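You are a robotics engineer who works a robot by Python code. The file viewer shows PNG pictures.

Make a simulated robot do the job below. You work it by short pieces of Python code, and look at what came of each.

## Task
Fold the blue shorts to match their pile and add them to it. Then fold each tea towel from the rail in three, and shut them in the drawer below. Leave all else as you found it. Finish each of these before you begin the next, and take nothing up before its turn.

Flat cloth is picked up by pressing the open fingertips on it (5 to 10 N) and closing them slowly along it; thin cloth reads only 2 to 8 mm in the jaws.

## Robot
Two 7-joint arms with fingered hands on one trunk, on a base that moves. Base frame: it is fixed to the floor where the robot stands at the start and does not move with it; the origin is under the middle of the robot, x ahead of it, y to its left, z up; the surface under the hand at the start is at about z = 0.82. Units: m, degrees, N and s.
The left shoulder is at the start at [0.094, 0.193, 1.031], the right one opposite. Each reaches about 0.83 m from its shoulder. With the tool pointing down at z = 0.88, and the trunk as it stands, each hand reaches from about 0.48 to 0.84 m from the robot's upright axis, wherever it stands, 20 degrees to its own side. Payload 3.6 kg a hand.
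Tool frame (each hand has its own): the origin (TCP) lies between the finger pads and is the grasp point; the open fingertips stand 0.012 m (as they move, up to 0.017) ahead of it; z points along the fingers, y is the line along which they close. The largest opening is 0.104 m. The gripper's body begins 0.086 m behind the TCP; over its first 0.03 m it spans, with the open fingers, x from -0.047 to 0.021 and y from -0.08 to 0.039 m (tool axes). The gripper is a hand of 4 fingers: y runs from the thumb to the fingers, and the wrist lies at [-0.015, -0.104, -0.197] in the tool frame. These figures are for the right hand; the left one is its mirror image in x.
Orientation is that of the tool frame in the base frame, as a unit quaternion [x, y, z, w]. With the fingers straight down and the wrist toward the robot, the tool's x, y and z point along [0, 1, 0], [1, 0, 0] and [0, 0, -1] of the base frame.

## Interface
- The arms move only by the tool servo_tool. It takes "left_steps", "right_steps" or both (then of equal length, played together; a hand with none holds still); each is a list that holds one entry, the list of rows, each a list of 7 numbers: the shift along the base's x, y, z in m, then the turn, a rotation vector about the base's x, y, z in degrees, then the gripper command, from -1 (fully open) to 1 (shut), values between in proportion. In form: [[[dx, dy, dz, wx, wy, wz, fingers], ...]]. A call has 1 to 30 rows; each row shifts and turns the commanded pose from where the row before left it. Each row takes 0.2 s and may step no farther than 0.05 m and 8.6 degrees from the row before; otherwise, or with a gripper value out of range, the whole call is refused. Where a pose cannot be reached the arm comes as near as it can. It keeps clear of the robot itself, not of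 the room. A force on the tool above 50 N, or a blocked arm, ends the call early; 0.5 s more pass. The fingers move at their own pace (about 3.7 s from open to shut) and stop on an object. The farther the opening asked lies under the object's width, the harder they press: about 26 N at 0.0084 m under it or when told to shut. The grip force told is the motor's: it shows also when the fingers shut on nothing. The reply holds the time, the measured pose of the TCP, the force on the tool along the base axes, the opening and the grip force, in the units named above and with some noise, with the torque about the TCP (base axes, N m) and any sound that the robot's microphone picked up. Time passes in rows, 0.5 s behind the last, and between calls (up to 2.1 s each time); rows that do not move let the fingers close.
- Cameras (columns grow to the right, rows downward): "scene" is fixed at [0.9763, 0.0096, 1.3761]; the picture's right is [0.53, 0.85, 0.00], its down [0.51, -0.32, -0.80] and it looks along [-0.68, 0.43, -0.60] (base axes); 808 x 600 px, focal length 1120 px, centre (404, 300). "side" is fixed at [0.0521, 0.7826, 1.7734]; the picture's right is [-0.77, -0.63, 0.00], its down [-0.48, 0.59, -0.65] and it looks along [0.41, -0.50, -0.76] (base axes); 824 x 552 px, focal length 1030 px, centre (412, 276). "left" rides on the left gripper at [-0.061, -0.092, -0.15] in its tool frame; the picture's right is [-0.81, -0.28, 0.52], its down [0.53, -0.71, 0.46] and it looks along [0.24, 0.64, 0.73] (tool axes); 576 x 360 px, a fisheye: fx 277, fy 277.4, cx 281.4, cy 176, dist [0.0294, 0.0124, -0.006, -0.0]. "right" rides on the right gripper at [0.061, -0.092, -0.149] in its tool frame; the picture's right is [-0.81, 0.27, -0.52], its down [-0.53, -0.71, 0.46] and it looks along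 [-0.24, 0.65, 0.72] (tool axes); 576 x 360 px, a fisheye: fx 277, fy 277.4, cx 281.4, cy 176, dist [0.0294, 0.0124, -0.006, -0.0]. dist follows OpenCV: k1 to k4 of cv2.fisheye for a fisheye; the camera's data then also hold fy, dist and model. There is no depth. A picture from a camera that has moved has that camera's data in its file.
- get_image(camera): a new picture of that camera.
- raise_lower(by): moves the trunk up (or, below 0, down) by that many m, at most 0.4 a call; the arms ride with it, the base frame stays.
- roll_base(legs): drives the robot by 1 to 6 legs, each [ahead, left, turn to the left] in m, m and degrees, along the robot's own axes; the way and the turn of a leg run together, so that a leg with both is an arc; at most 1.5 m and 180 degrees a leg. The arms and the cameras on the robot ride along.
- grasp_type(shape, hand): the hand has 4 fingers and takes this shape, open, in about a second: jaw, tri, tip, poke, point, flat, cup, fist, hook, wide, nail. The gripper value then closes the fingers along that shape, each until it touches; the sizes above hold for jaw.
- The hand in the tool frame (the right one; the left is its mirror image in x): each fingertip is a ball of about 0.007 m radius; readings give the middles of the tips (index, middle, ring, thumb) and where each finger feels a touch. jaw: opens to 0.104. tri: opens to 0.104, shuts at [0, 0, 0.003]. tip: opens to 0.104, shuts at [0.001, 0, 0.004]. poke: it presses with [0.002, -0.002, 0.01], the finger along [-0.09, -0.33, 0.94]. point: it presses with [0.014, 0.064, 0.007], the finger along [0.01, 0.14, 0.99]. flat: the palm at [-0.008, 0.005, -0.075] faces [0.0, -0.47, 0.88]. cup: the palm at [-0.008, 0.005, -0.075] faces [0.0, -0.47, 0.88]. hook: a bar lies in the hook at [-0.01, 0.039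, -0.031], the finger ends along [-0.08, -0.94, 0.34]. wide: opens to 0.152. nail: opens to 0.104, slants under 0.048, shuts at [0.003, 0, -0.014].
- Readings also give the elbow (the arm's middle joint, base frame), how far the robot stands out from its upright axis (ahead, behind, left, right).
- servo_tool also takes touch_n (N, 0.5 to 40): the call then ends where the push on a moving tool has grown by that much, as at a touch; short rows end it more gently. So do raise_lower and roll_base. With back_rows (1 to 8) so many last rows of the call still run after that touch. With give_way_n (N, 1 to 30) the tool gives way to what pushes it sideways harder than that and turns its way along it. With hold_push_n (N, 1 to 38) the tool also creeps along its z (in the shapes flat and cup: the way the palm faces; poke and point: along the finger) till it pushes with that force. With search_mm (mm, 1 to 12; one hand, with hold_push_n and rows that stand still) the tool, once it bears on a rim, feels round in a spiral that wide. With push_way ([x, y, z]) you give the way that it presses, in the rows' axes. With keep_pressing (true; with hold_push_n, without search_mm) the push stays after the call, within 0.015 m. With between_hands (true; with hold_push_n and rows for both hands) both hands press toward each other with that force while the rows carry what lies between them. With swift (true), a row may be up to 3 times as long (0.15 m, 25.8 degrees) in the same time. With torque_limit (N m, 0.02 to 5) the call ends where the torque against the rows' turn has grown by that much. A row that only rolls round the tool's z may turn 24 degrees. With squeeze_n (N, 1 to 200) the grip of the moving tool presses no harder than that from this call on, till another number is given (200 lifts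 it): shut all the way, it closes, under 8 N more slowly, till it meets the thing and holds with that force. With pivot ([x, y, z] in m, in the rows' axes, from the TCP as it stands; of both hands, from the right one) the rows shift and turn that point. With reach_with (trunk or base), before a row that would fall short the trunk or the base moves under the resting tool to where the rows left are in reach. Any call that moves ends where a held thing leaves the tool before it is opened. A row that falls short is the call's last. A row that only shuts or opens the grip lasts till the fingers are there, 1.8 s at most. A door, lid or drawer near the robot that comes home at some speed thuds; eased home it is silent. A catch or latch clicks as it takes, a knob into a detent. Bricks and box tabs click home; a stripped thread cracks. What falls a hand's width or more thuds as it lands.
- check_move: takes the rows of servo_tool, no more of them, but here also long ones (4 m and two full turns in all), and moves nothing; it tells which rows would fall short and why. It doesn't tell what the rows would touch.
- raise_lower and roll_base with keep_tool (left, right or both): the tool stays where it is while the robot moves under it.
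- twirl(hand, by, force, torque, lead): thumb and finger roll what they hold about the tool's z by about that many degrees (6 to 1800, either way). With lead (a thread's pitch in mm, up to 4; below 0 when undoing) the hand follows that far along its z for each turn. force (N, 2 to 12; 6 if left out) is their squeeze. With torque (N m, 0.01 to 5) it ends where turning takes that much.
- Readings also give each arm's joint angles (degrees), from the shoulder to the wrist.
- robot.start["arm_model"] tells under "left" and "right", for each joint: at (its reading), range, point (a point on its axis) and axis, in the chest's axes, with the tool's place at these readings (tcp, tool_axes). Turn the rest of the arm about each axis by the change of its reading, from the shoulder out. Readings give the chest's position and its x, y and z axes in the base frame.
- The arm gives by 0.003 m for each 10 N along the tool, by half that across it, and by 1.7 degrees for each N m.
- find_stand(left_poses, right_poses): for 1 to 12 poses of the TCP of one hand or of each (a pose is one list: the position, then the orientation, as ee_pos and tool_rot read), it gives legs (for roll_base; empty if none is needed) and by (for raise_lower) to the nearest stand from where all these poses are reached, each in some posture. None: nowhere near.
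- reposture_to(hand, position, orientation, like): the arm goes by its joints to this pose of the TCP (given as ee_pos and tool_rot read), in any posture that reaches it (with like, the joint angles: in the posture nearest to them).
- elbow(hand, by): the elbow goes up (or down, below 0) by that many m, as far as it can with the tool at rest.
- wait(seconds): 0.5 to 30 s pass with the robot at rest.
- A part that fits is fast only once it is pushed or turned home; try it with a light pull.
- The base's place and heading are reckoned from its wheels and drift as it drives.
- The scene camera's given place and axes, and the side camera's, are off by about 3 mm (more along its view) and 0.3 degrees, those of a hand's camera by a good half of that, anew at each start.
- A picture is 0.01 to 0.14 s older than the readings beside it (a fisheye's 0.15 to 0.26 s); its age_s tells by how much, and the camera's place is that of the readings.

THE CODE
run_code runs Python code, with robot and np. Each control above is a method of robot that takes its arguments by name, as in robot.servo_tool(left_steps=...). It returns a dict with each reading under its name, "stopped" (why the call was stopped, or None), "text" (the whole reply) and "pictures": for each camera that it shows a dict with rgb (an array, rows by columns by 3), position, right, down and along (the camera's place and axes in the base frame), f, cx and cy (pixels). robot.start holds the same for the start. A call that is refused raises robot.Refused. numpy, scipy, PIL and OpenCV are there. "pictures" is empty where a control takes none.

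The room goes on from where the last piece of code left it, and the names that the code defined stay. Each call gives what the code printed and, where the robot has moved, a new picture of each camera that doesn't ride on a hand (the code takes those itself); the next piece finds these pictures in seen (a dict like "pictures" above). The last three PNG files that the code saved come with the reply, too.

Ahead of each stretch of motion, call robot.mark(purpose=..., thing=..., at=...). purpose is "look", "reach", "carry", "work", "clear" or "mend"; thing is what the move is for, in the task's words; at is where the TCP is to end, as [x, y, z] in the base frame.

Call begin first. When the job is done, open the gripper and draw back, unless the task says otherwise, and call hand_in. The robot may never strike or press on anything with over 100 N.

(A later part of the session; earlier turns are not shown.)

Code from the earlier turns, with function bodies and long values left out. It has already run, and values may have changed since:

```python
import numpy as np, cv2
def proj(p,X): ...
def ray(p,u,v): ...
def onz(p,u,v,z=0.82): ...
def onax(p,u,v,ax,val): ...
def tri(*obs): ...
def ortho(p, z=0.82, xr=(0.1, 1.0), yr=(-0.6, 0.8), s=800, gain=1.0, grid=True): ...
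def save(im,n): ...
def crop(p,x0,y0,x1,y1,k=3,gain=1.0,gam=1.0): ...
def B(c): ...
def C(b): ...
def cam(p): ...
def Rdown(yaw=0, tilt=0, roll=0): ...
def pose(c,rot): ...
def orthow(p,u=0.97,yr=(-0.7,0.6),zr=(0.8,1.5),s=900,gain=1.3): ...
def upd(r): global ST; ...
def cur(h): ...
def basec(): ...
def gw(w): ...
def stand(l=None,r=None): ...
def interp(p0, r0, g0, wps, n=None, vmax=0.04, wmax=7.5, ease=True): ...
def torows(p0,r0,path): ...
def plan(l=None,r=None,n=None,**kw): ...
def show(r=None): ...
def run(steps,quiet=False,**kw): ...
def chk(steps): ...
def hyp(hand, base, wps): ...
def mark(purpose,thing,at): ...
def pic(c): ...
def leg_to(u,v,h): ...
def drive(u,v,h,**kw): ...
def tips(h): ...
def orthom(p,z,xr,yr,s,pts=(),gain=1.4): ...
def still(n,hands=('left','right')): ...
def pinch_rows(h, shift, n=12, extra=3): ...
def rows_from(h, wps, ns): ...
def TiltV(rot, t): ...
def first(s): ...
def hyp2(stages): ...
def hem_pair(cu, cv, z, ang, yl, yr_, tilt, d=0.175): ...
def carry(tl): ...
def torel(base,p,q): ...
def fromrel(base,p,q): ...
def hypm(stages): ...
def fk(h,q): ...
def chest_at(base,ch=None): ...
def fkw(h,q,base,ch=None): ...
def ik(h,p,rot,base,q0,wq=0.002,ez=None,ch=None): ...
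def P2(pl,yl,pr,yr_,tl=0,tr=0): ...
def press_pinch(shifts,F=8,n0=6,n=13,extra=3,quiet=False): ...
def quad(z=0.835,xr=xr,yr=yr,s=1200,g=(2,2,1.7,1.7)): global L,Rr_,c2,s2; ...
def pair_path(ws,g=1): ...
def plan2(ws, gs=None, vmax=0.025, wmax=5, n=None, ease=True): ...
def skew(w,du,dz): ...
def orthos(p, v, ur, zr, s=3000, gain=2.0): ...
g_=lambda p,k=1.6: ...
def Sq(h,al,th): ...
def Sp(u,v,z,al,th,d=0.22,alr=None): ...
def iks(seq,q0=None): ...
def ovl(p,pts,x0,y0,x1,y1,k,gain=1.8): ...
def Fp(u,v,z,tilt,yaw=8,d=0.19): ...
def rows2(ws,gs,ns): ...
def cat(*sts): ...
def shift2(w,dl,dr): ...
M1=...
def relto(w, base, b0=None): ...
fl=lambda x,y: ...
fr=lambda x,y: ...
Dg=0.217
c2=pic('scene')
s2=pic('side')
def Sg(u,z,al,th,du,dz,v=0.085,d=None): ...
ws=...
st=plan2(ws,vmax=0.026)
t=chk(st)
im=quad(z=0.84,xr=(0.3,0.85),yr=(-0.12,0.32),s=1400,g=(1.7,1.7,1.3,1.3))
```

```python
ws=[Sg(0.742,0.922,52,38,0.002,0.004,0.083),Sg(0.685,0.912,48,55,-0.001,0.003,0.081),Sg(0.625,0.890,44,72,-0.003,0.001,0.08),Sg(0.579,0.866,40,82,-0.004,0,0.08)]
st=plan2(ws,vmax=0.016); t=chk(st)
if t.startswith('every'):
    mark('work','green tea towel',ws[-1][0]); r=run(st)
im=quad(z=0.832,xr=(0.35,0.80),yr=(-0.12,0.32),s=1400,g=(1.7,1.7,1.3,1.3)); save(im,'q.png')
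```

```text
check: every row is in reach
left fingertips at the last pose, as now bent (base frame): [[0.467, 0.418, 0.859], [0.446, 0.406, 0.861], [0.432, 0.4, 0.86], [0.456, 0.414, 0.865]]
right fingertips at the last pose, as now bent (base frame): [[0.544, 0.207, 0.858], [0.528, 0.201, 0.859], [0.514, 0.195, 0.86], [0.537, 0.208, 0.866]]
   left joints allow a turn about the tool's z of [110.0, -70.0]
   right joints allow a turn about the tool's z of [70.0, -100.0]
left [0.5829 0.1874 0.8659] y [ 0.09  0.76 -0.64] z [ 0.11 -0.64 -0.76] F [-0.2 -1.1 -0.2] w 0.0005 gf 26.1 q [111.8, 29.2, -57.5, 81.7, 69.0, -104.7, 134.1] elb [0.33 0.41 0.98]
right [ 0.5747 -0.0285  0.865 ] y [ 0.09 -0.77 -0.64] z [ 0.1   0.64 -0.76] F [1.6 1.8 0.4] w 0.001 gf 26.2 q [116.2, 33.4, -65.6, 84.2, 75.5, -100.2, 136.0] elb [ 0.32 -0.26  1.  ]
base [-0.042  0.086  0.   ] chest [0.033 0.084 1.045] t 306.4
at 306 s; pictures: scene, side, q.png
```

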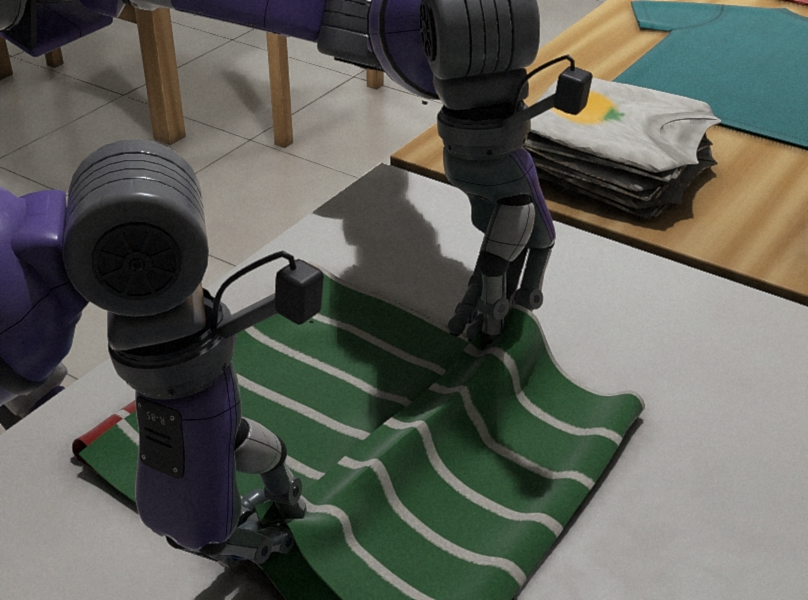

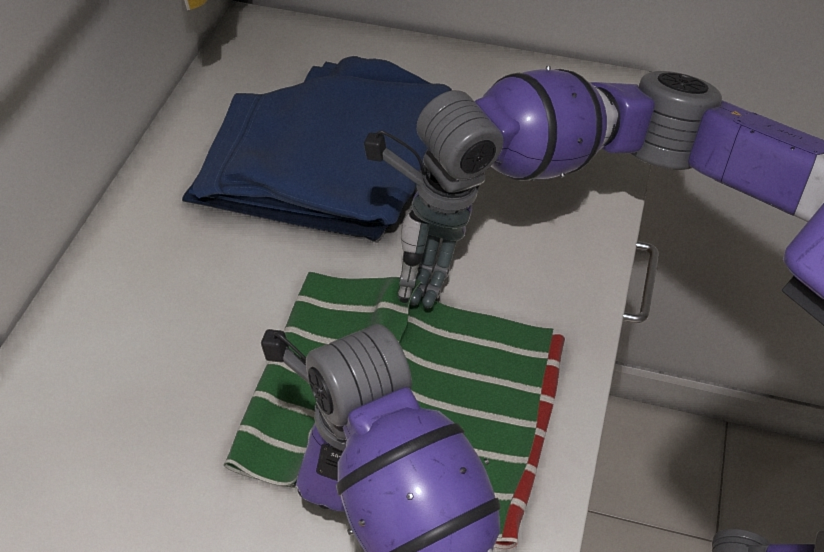

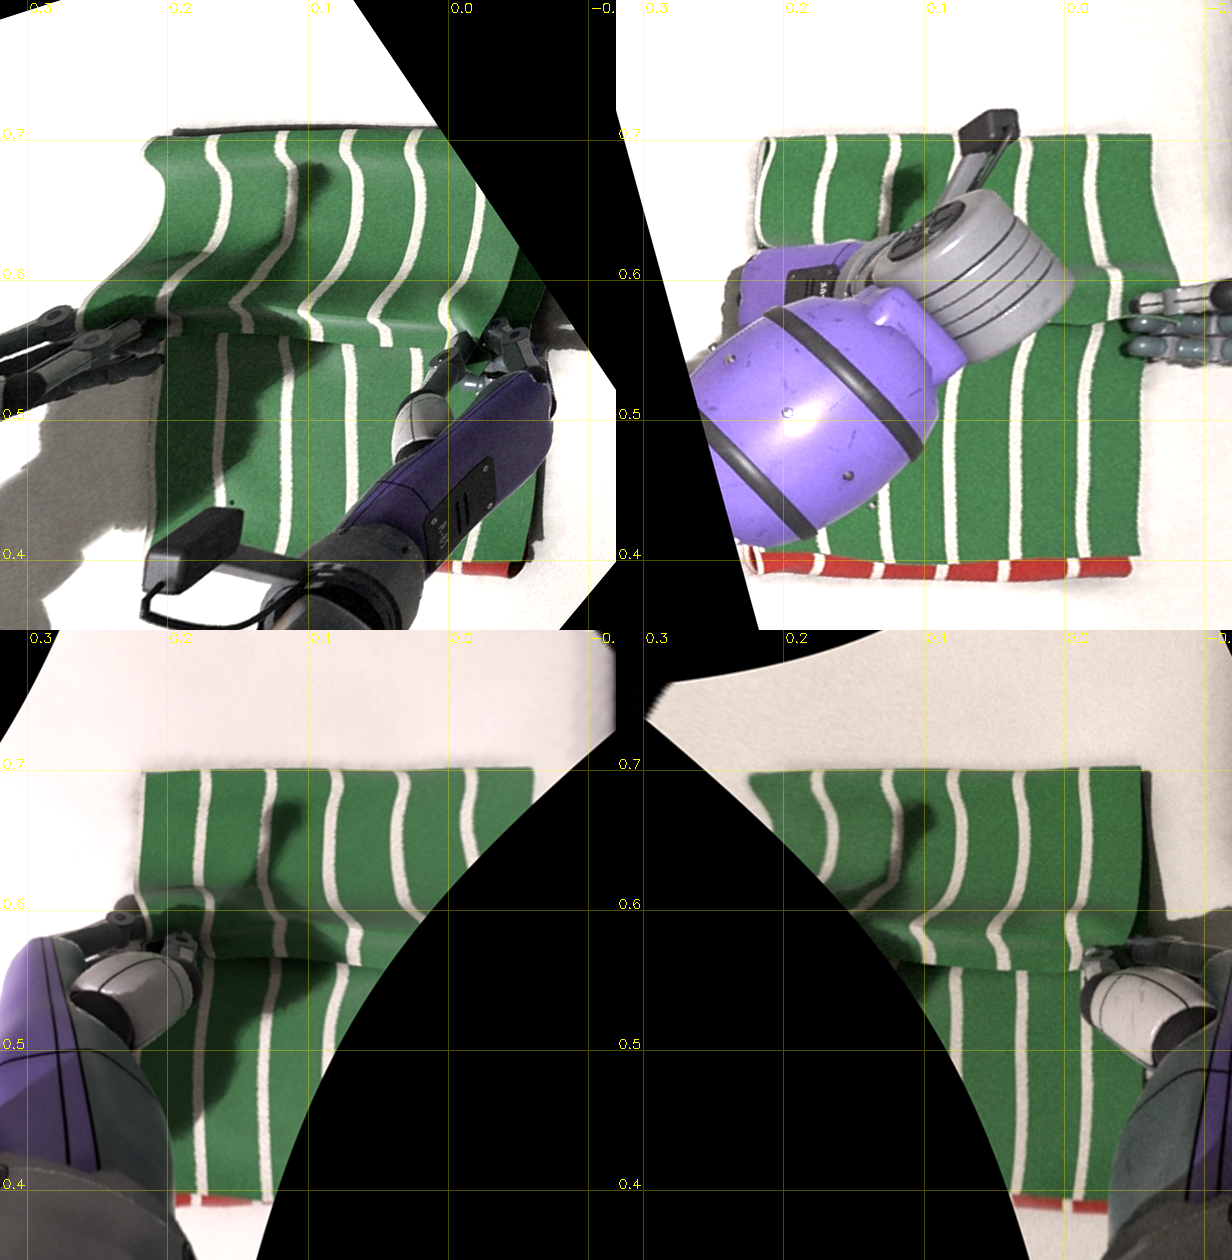

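```python
vc=0.079
rel=[Sg(0.577,0.863,38,82,-0.004,0,0.079),Sg(0.575,0.867,36,82,-0.004,0,0.079,Dg+0.006),Sg(0.566,0.880,32,82,-0.004,0,0.079,Dg+0.048)]
mark('clear','green tea towel',rel[-1][0])
st=rows2(rel,[1,gw(0.02),gw(0.024)],[1,5,4]); t=chk(st); r=run(st,quiet=True)
hov=Fp(0.69,vc,0.875,0)
mark('reach','green tea towel',Fp(0.69,vc,0.843,0)[0])
ws=[Sp(0.59,0.08,0.917,25,80,Dg+0.045),hem_pair(0.645,vc,0.925,0,40,-40,0,0.235),hov]
st=plan2(ws,gs=[gw(0.03),gw(0.038),gw(0.042)],vmax=0.025,wmax=7); t=chk(st)
if t.startswith('every'): r=run(st)
im=quad(z=0.83,xr=(0.36,0.78),yr=(-0.12,0.30),s=1400,g=(1.6,1.6,1.3,1.3)); save(im,'q.png')
```

```text
check: every row is in reach
left fingertips at the last pose, as now bent (base frame): [[0.444, 0.436, 0.873], [0.425, 0.423, 0.875], [0.41, 0.417, 0.874], [0.434, 0.432, 0.879]]
right fingertips at the last pose, as now bent (base frame): [[0.543, 0.176, 0.872], [0.527, 0.174, 0.876], [0.512, 0.167, 0.875], [0.537, 0.18, 0.88]]
check: every row is in reach
left fingertips at the last pose, as now bent (base frame): [[0.58, 0.439, 0.871], [0.575, 0.455, 0.871], [0.572, 0.472, 0.875], [0.541, 0.434, 0.872]]
right fingertips at the last pose, as now bent (base frame): [[0.65, 0.281, 0.871], [0.659, 0.266, 0.871], [0.669, 0.252, 0.875], [0.62, 0.255, 0.872]]
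   left joints allow a turn about the tool's z of [50.0, -60.0]
   right joints allow a turn about the tool's z of [60.0, -50.0]
left [0.6899 0.1744 0.8744] y [ 0.99 -0.13  0.  ] z [ 0.  0. -1.] F [-0.1  0.3 -0.4] w 0.0403 gf 0.0 q [129.8, 21.9, -88.9, 62.0, 70.3, -62.8, 36.8] elb [0.35 0.37 1.05]
right [ 0.69   -0.0166  0.8748] y [0.99 0.13 0.  ] z [ 0. -0. -1.] F [ 1.   0.2 -0.4] w 0.0406 gf 0.1 q [129.5, 22.9, -88.1, 62.0, 70.3, -63.2, 35.8] elb [ 0.35 -0.2   1.05]
base [-0.042  0.086  0.   ] chest [0.033 0.084 1.045] t 313.3
at 313 s; pictures: scene, side, q.png
```

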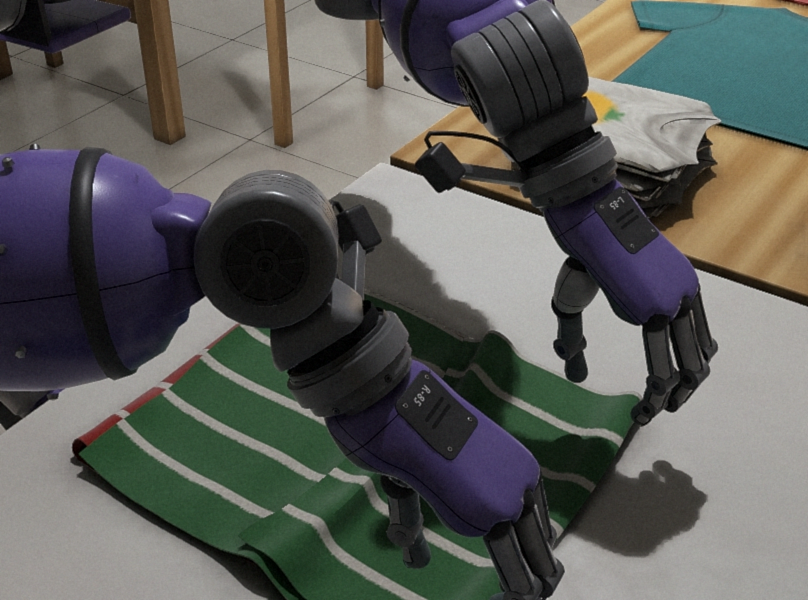

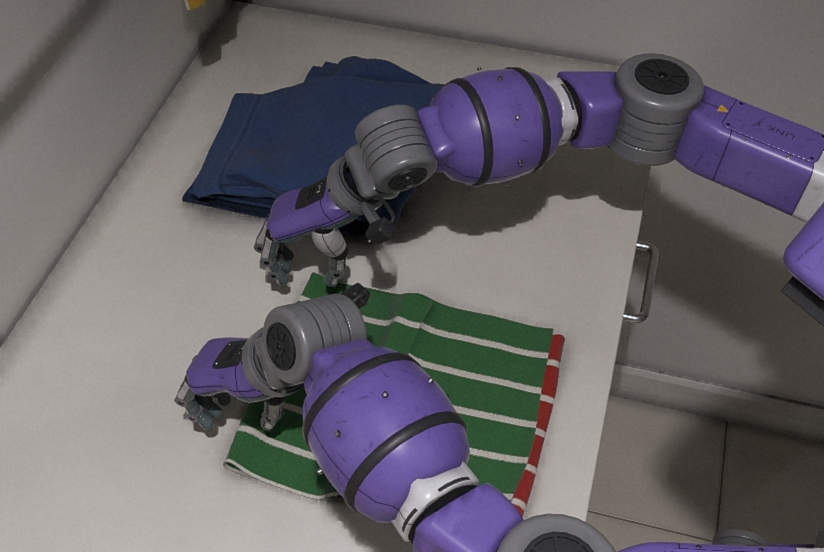

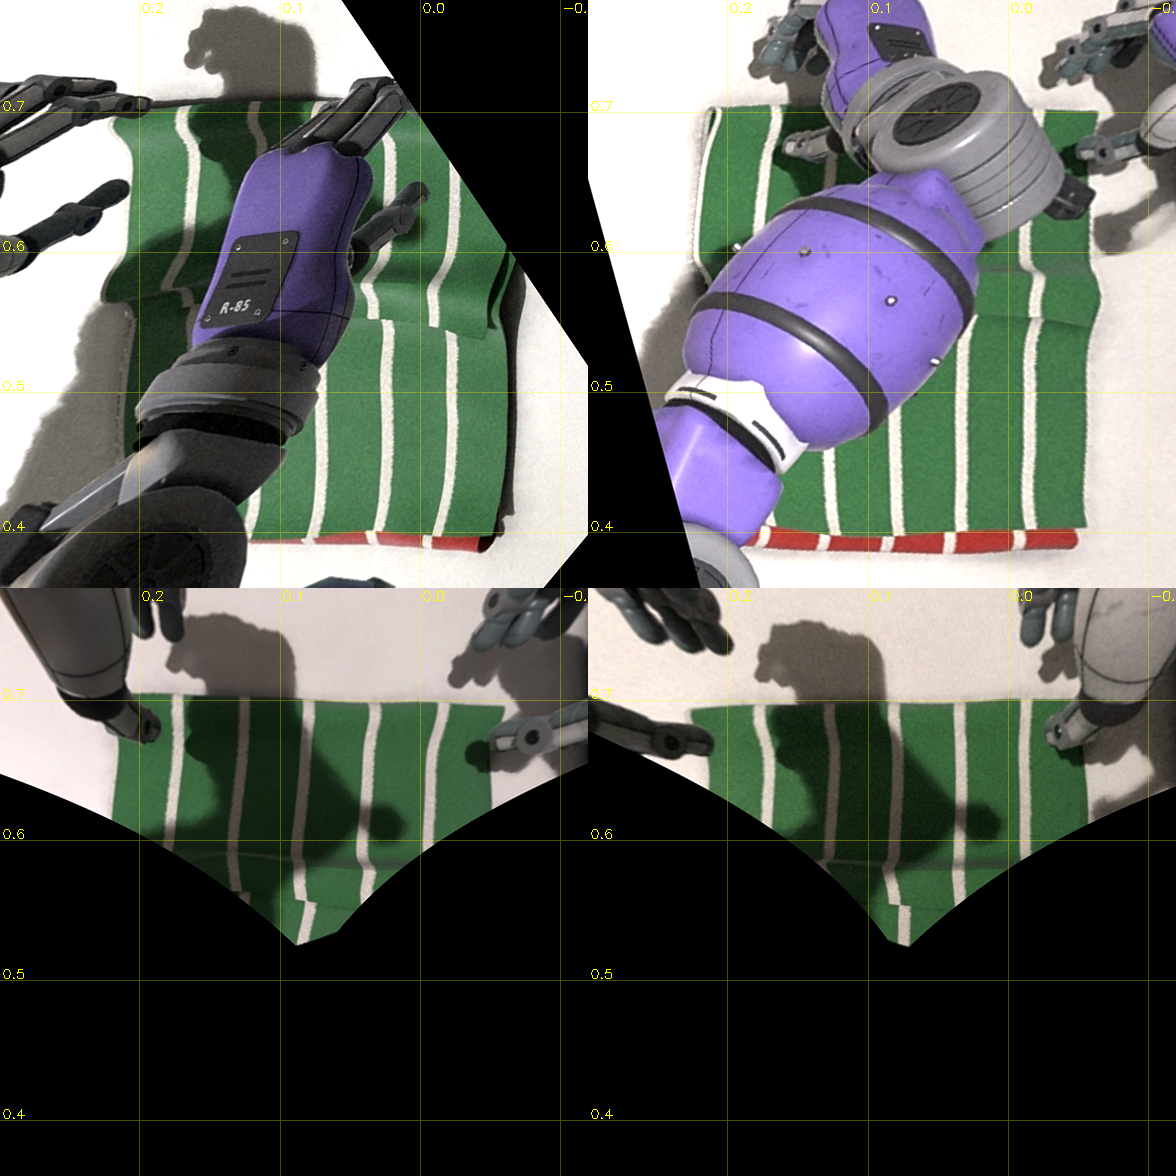

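```python
dn=Fp(0.688,vc,0.843,-2)
st=plan2([dn],gs=[gw(0.042)],vmax=0.012); r=run(st,quiet=True)
r=press_pinch({'left':(-0.012,0,0),'right':(-0.012,0,0)},F=6,n0=6,n=10,extra=3)
mark('work','green tea towel',Fp(0.425,vc,0.865,6)[0])
st=plan2([Fp(0.674,vc,0.857,-2,8,0.188),Fp(0.66,vc,0.897,0,8,0.186)],vmax=0.014); r=run(st)
L=pic('left'); Rr_=pic('right')
save(np.hstack([crop(L,200,110,420,330,3,1.6),crop(Rr_,150,110,370,330,3,1.6)]),'a.png')
```

```text
left_mean force [0.69, -0.22, 6.49]
   left_touch [[-0.0062, 0.013, 0.0127], None, None, None]
   right_mean force [2.09, 1.17, 6.81]
   right_touch [[0.0109, 0.0117, 0.0123], None, None, None]
   left joints allow a turn about the tool's z of [50.0, -70.0]
   right joints allow a turn about the tool's z of [70.0, -50.0]
left [0.676  0.1743 0.8325] y [ 0.99 -0.13 -0.03] z [-0.03 -0.   -1.  ] F [0.7 1.6 7. ] w 0.007 gf 26.0 q [125.5, 23.6, -88.9, 65.3, 68.0, -61.5, 39.4] elb [0.35 0.37 1.03]
right [ 0.676  -0.0159  0.8324] y [ 0.99  0.14 -0.02] z [-0.02  0.01 -1.  ] F [ 2.2 -0.8  6.9] w 0.0048 gf 26.3 q [125.0, 25.0, -88.0, 66.1, 67.7, -61.3, 38.4] elb [ 0.34 -0.21  1.03]
base [-0.042  0.086  0.   ] chest [0.032 0.084 1.045] t 319.0
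   left joints allow a turn about the tool's z of [60.0, -80.0]
   right joints allow a turn about the tool's z of [80.0, -60.0]
left [0.6592 0.1705 0.8928] y [ 0.99 -0.15 -0.01] z [-0.01  0.   -1.  ] F [-0.4 -0.2 -0.3] w 0.0019 gf 26.0 q [130.4, 26.1, -86.0, 72.3, 68.5, -68.2, 41.2] elb [0.34 0.39 1.06]
right [ 0.6597 -0.0145  0.893 ] y [ 0.99  0.14 -0.02] z [-0.02 -0.   -1.  ] F [ 0.8  0.3 -0.4] w 0.0031 gf 25.5 q [130.0, 27.1, -85.2, 72.1, 68.7, -68.7, 40.1] elb [ 0.34 -0.23  1.06]
base [-0.042  0.086  0.   ] chest [0.033 0.084 1.045] t 321.1
at 322 s; pictures: scene, side, a.png
```

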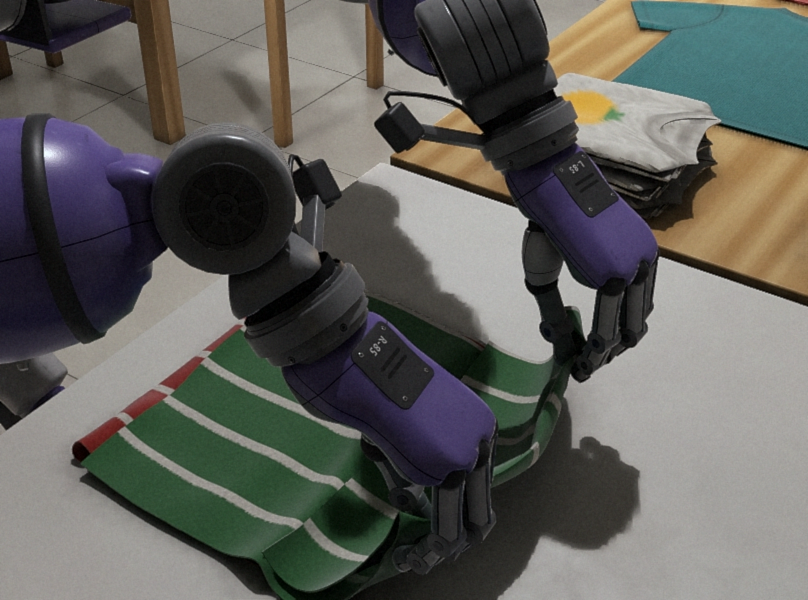

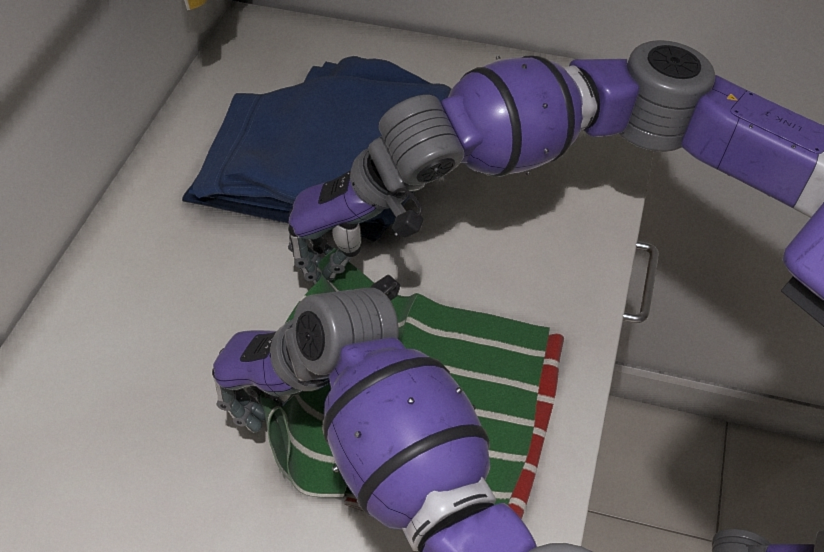

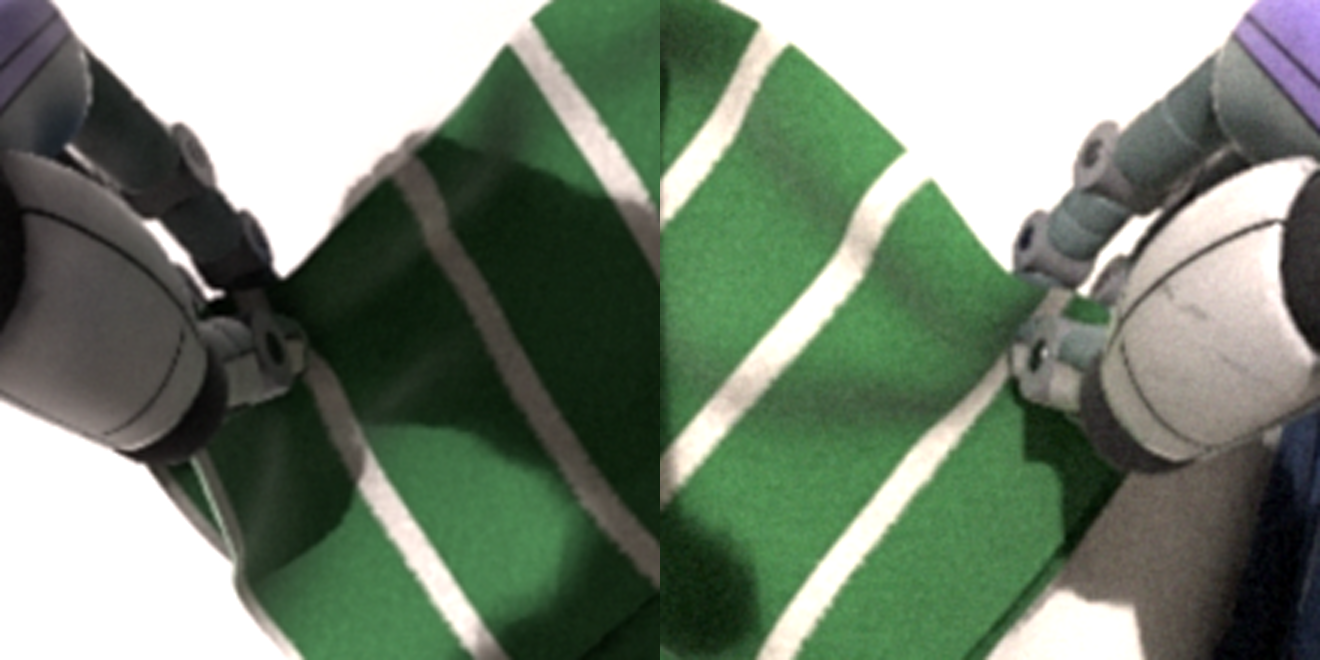

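```python
dd=0.192
arc=[Fp(0.640,vc,0.948,2,8,0.19),Fp(0.598,vc,0.975,3,9,dd),Fp(0.56,vc,0.981,4,10,dd),Fp(0.516,vc,0.973,6,11,dd),Fp(0.467,vc,0.941,8,13,dd),Fp(0.440,vc,0.902,9,15,dd),Fp(0.430,vc,0.868,9,15,dd)]
st=plan2(arc,vmax=0.018); t=chk(st)
if t.startswith('every'):
    n=len(st['left_steps'][0]); k=n//2
    r=run({h:[v[0][:k]] for h,v in st.items()}); M1=(pic('side'),pic('scene'))
    if not r['stopped']: r=run({h:[v[0][k:]] for h,v in st.items()})
im=quad(z=0.84,xr=(0.33,0.68),yr=(-0.12,0.30),s=1400,g=(1.6,1.6,1.3,1.3)); save(im,'q.png')
save(np.hstack([crop(M1[0],250,250,560,550,2,1.7),crop(M1[1],100,150,700,600,4/3,1.7)[:600]]),'a.png')
```

```text
check: every row is in reach
left fingertips at the last pose, as now bent (base frame): [[0.336, 0.332, 0.864], [0.324, 0.348, 0.867], [0.32, 0.363, 0.869], [0.322, 0.33, 0.868]]
right fingertips at the last pose, as now bent (base frame): [[0.401, 0.174, 0.865], [0.413, 0.157, 0.865], [0.419, 0.14, 0.869], [0.399, 0.162, 0.869]]
   left joints allow a turn about the tool's z of [130.0, -140.0]
   right joints allow a turn about the tool's z of [140.0, -130.0]
left [0.5404 0.1755 0.9789] y [ 0.98 -0.18  0.08] z [ 0.08 -0.   -1.  ] F [-0.3 -0.4 -0.2] w 0.0019 gf 26.2 q [140.1, 41.1, -82.5, 107.1, 69.9, -79.9, 56.9] elb [0.3  0.46 1.1 ]
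right [ 0.54   -0.0164  0.979 ] y [0.98 0.18 0.08] z [ 0.09 -0.   -1.  ] F [ 1.1  0.1 -0.5] w 0.0031 gf 26.2 q [140.3, 42.2, -82.7, 107.7, 69.8, -79.8, 56.3] elb [ 0.29 -0.3   1.1 ]
base [-0.042  0.086  0.   ] chest [0.033 0.084 1.045] t 324.6
   left joints allow a turn about the tool's z of [240.0, -90.0]
   right joints allow a turn about the tool's z of [90.0, -240.0]
left [0.4301 0.1759 0.8678] y [ 0.96 -0.26  0.15] z [ 0.15  0.   -0.99] F [-0.2 -0.4  0.1] w 0.0 gf 26.3 q [129.8, 51.8, -90.3, 139.7, 48.8, -79.7, 76.5] elb [0.26 0.5  1.05]
right [ 0.4301 -0.0165  0.8682] y [0.95 0.26 0.15] z [ 0.16 -0.   -0.99] F [ 1.2  0.2 -0.2] w 0.0031 gf 25.7 q [128.4, 53.7, -88.9, 140.3, 48.5, -79.4, 74.8] elb [ 0.26 -0.34  1.04]
base [-0.042  0.086  0.   ] chest [0.033 0.084 1.045] t 328.3
at 328 s; pictures: scene, side, q.png, a.png
```

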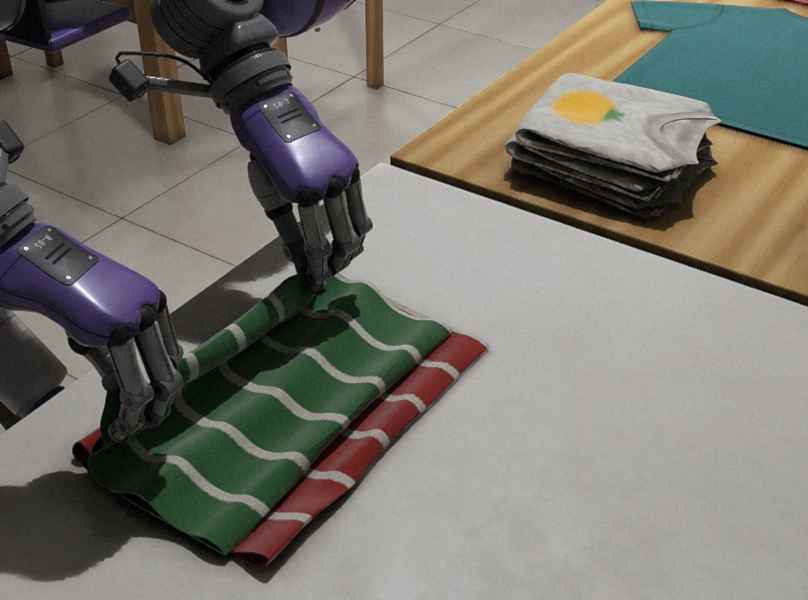

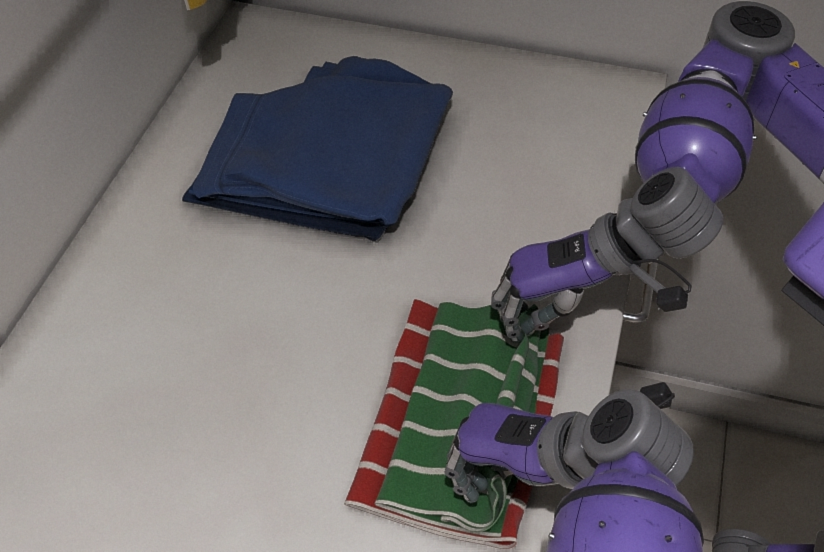

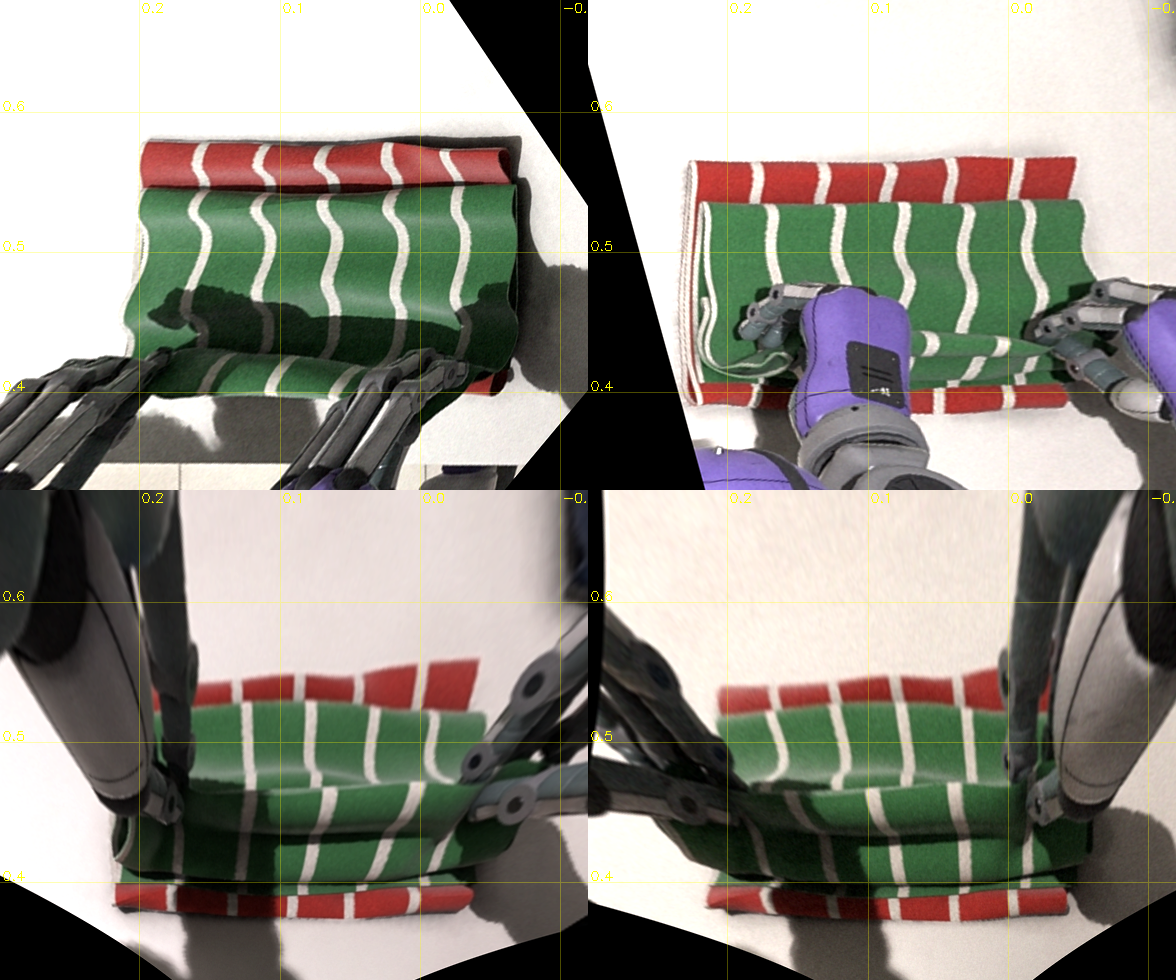

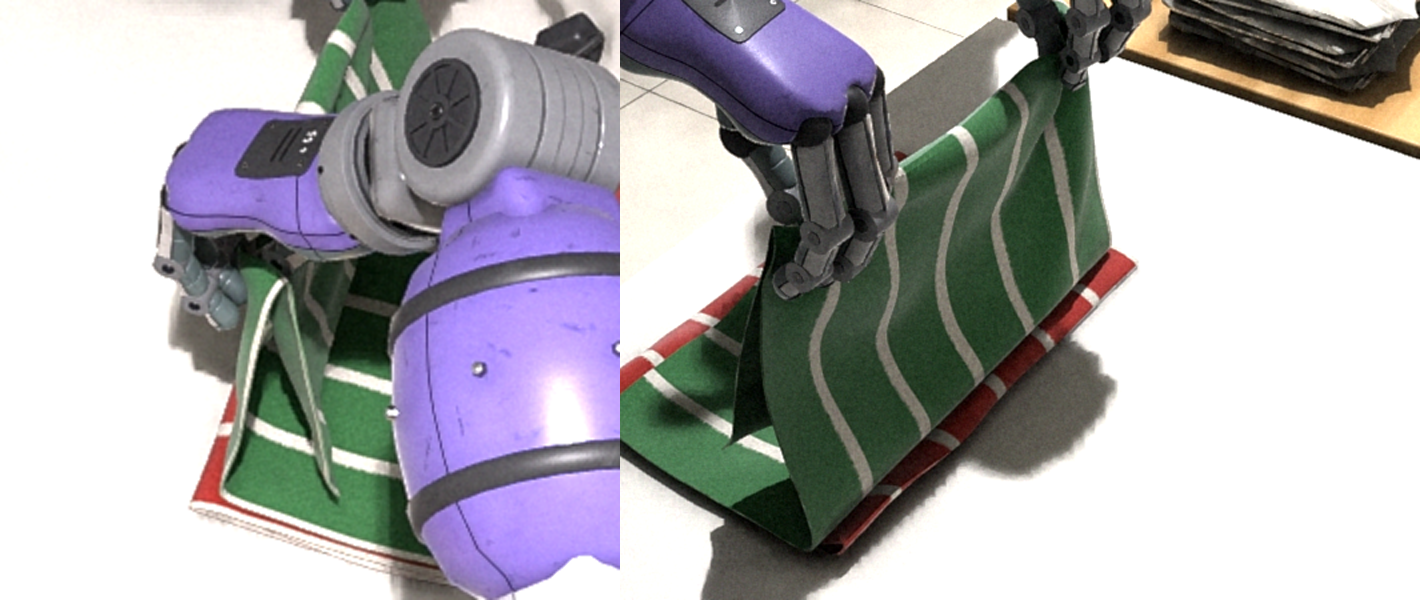

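```python
sm,cm=M1
for nm,px in (('hinge',(362.5,496)),('top',(390,390)),('A knee',(413,478)),('A tip',(417.5,498.5))):
    print(nm,[onax(sm,*px,1,v_).round(3) for v_ in (0.20,0.212)])
for nm,px in (('hinge',(241,561)),('top',(215,322)),('A tip',(182.5,484))):
    print(nm,[onax(cm,*px,1,v_).round(3) for v_ in (-0.045,-0.058)])
save(np.hstack([crop(s2,360,450,530,552,5,1.7),crop(c2,70,400,280,570,3,2.4)]),'a.png')
save(crop(cm,150,280,300,580,3.5,3.2),'b.png')
```

```text
hinge [array([0.555, 0.2  , 0.812]), array([0.551, 0.212, 0.836])]
top [array([0.522, 0.2  , 1.019]), array([0.518, 0.212, 1.037])]
A knee [array([0.501, 0.2  , 0.875]), array([0.497, 0.212, 0.897])]
A tip [array([0.496, 0.2  , 0.836]), array([0.493, 0.212, 0.858])]
hinge [array([ 0.536, -0.045,  0.803]), array([ 0.55 , -0.058,  0.825])]
top [array([ 0.54 , -0.045,  1.002]), array([ 0.554, -0.058,  1.016])]
A tip [array([ 0.492, -0.045,  0.849]), array([ 0.507, -0.058,  0.869])]
at 328 s; pictures: a.png, b.png
```

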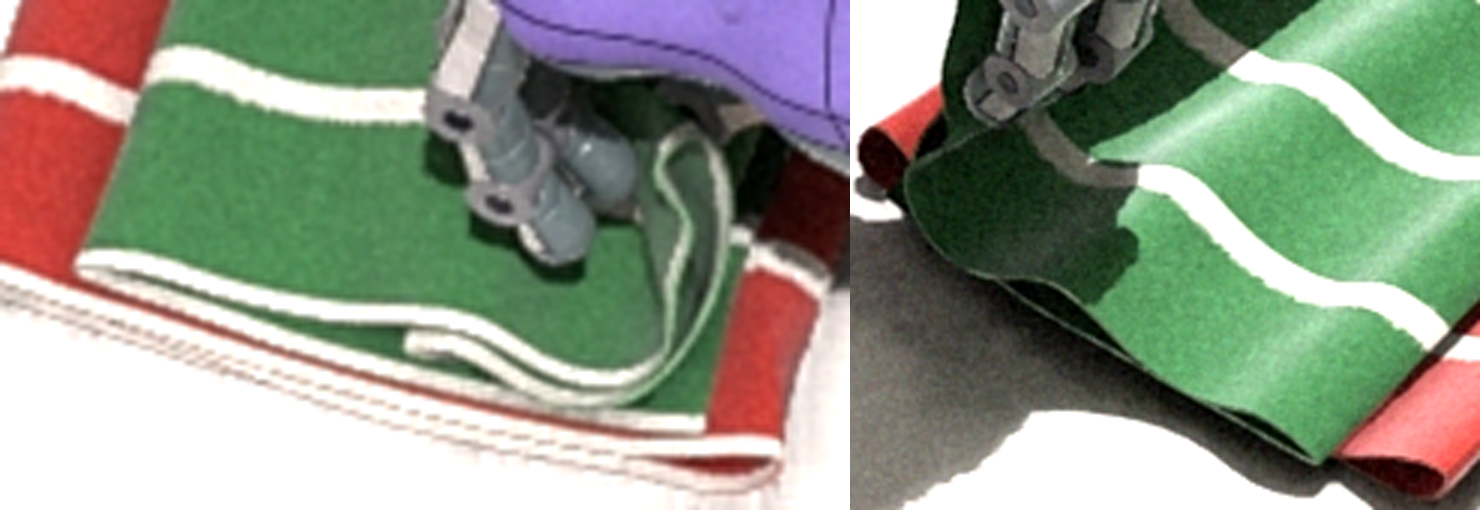

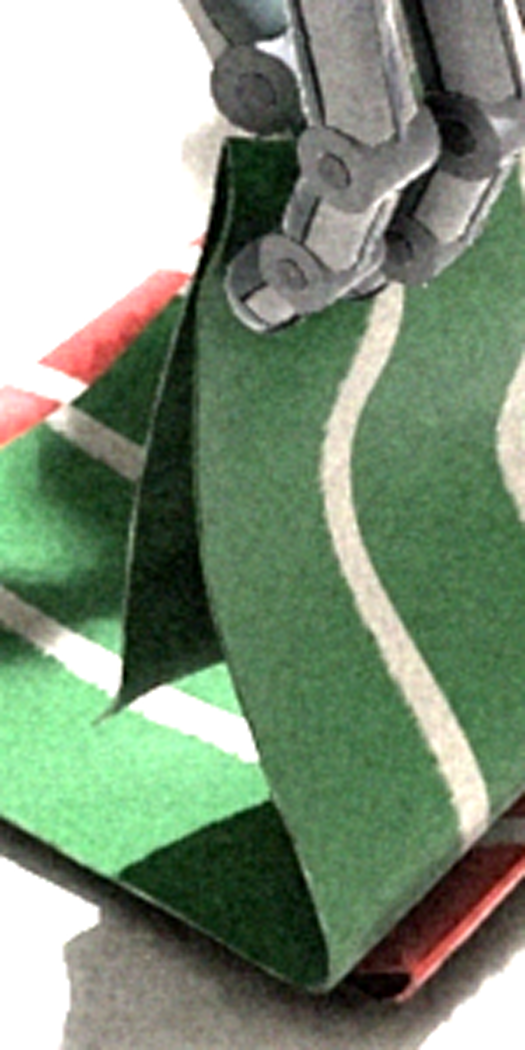

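```python
mark('mend','green tea towel',Fp(0.575,vc,0.974,30)[0])
ws=[Fp(0.447,vc,0.91,10,14,dd),Fp(0.485,vc,0.955,16,12,dd),Fp(0.535,vc,0.976,24,10,dd),Fp(0.575,vc,0.973,30,9,dd+0.002)]
st=plan2(ws,vmax=0.018); t=chk(st)
if t.startswith('every'): r=run(st)
s2=pic('side'); c2=pic('scene')
save(np.hstack([crop(s2,300,370,480,550,4,1.7),crop(c2,130,280,370,600,2.25,2.6)]),'a.png')
```

```text
check: every row is in reach
left fingertips at the last pose, as now bent (base frame): [[0.47, 0.391, 0.975], [0.452, 0.405, 0.973], [0.447, 0.422, 0.976], [0.455, 0.389, 0.972]]
right fingertips at the last pose, as now bent (base frame): [[0.536, 0.231, 0.973], [0.546, 0.213, 0.974], [0.549, 0.195, 0.976], [0.532, 0.219, 0.974]]
   left joints allow a turn about the tool's z of [220.0, -110.0]
   right joints allow a turn about the tool's z of [110.0, -220.0]
left [0.575  0.176  0.9726] y [ 0.85 -0.16  0.5 ] z [ 0.5  -0.   -0.86] F [-0.7 -0.3  0.1] w 0.0 gf 26.1 q [134.2, 45.5, -87.6, 120.0, 34.5, -72.3, 72.6] elb [0.29 0.48 1.07]
right [ 0.5753 -0.018   0.9718] y [0.85 0.16 0.5 ] z [ 0.51  0.   -0.86] F [ 1.2  0.2 -0.5] w 0.0029 gf 26.3 q [132.7, 46.9, -86.0, 120.4, 34.4, -71.9, 71.0] elb [ 0.28 -0.32  1.06]
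base [-0.042  0.086  0.   ] chest [0.033 0.084 1.044] t 331.7
at 333 s; pictures: scene, side, a.png
```

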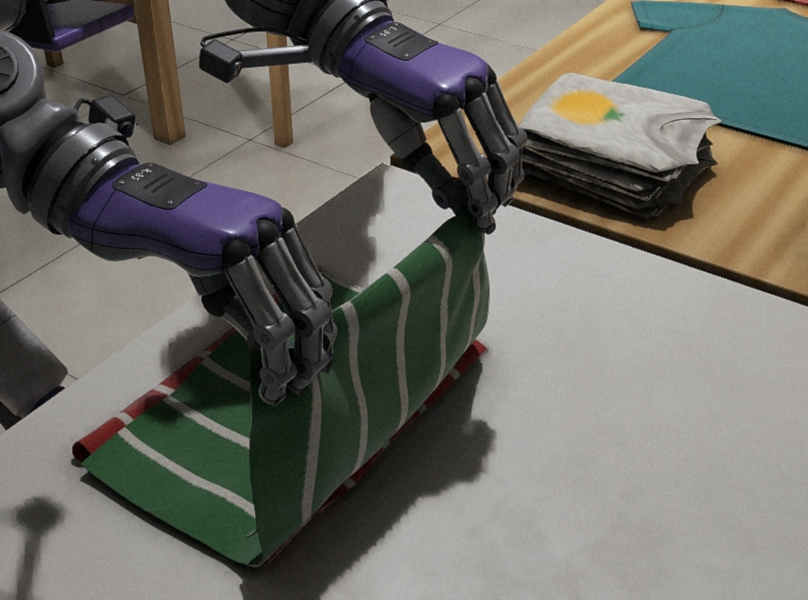

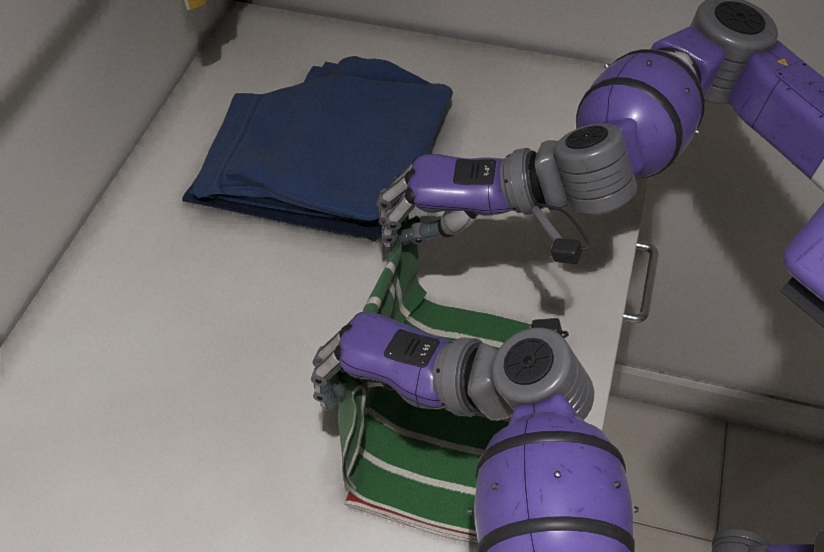

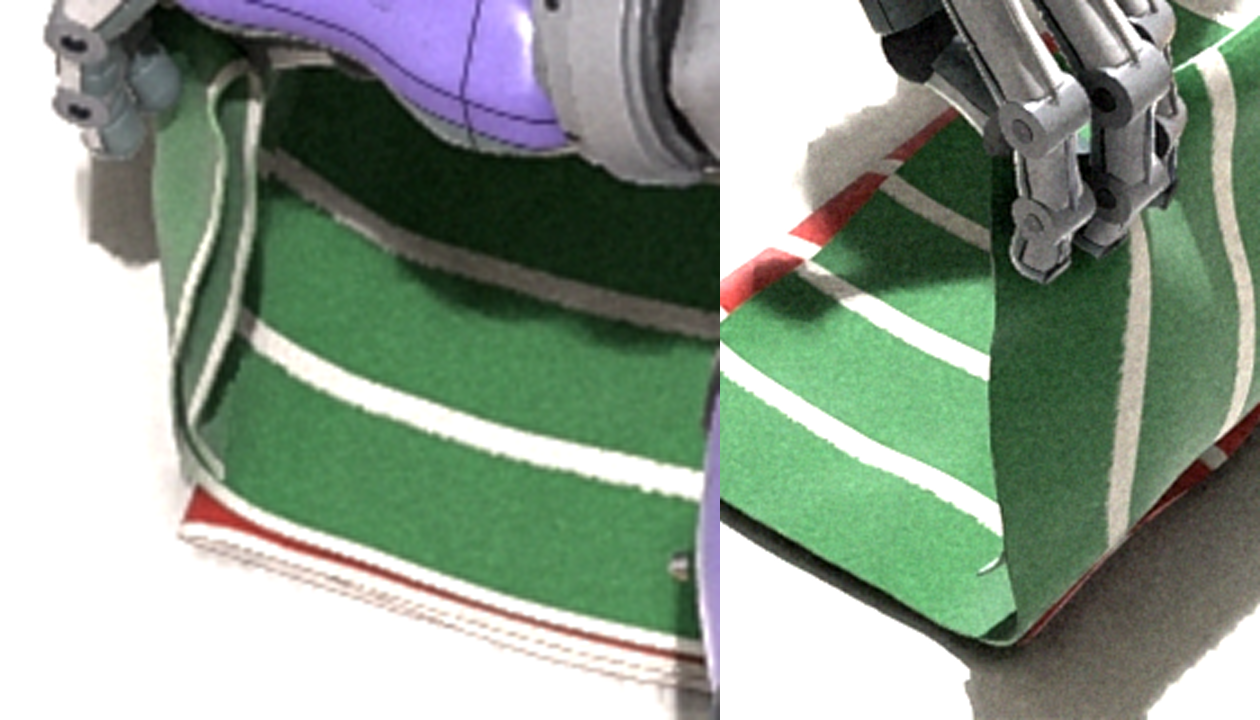

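```python
d2=dd+0.002
ws=[Fp(0.56,vc,0.965,30,9,d2),Fp(0.525,vc,0.960,30,12,d2),Fp(0.49,vc,0.943,26,15,d2),Fp(0.461,vc,0.913,20,17,d2),Fp(0.443,vc,0.873,15,17,d2)]
st=plan2(ws,vmax=0.014); t=chk(st)
if t.startswith('every'):
    n=len(st['left_steps'][0]); k=int(n*0.55)
    r=run({h:[v[0][:k]] for h,v in st.items()},quiet=True); M1=(pic('side'),pic('scene')); print(cur('left')[0])
    if not r['stopped']: r=run({h:[v[0][k:]] for h,v in st.items()})
s2=pic('side'); c2=pic('scene')
save(np.vstack([np.hstack([crop(a_,330,400,530,550,3.6,1.7),crop(b_,70,330,310,570,2.25,2.6)]) for a_,b_ in (M1,(s2,c2))]),'a.png')
```

```text
check: every row is in reach
left fingertips at the last pose, as now bent (base frame): [[0.348, 0.336, 0.871], [0.332, 0.352, 0.874], [0.331, 0.369, 0.876], [0.334, 0.335, 0.873]]
right fingertips at the last pose, as now bent (base frame): [[0.413, 0.178, 0.871], [0.425, 0.16, 0.874], [0.432, 0.144, 0.877], [0.411, 0.165, 0.875]]
[0.48746107 0.17583331 0.9407    ]
   left joints allow a turn about the tool's z of [240.0, -90.0]
   right joints allow a turn about the tool's z of [90.0, -240.0]
left [0.4433 0.1755 0.8731] y [ 0.93 -0.29  0.25] z [ 0.26 -0.   -0.97] F [-0.1 -0.4  0. ] w 0.0 gf 26.2 q [128.5, 52.8, -91.1, 140.9, 40.7, -78.1, 75.9] elb [0.26 0.51 1.04]
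right [ 0.4422 -0.0179  0.8736] y [0.92 0.29 0.25] z [ 0.26 -0.   -0.97] F [ 1.  -0.2 -0.2] w 0.0029 gf 26.3 q [127.4, 54.9, -89.8, 141.4, 41.2, -77.5, 73.7] elb [ 0.25 -0.35  1.04]
base [-0.042  0.086  0.   ] chest [0.033 0.084 1.045] t 336.9
at 337 s; pictures: scene, side, a.png
```

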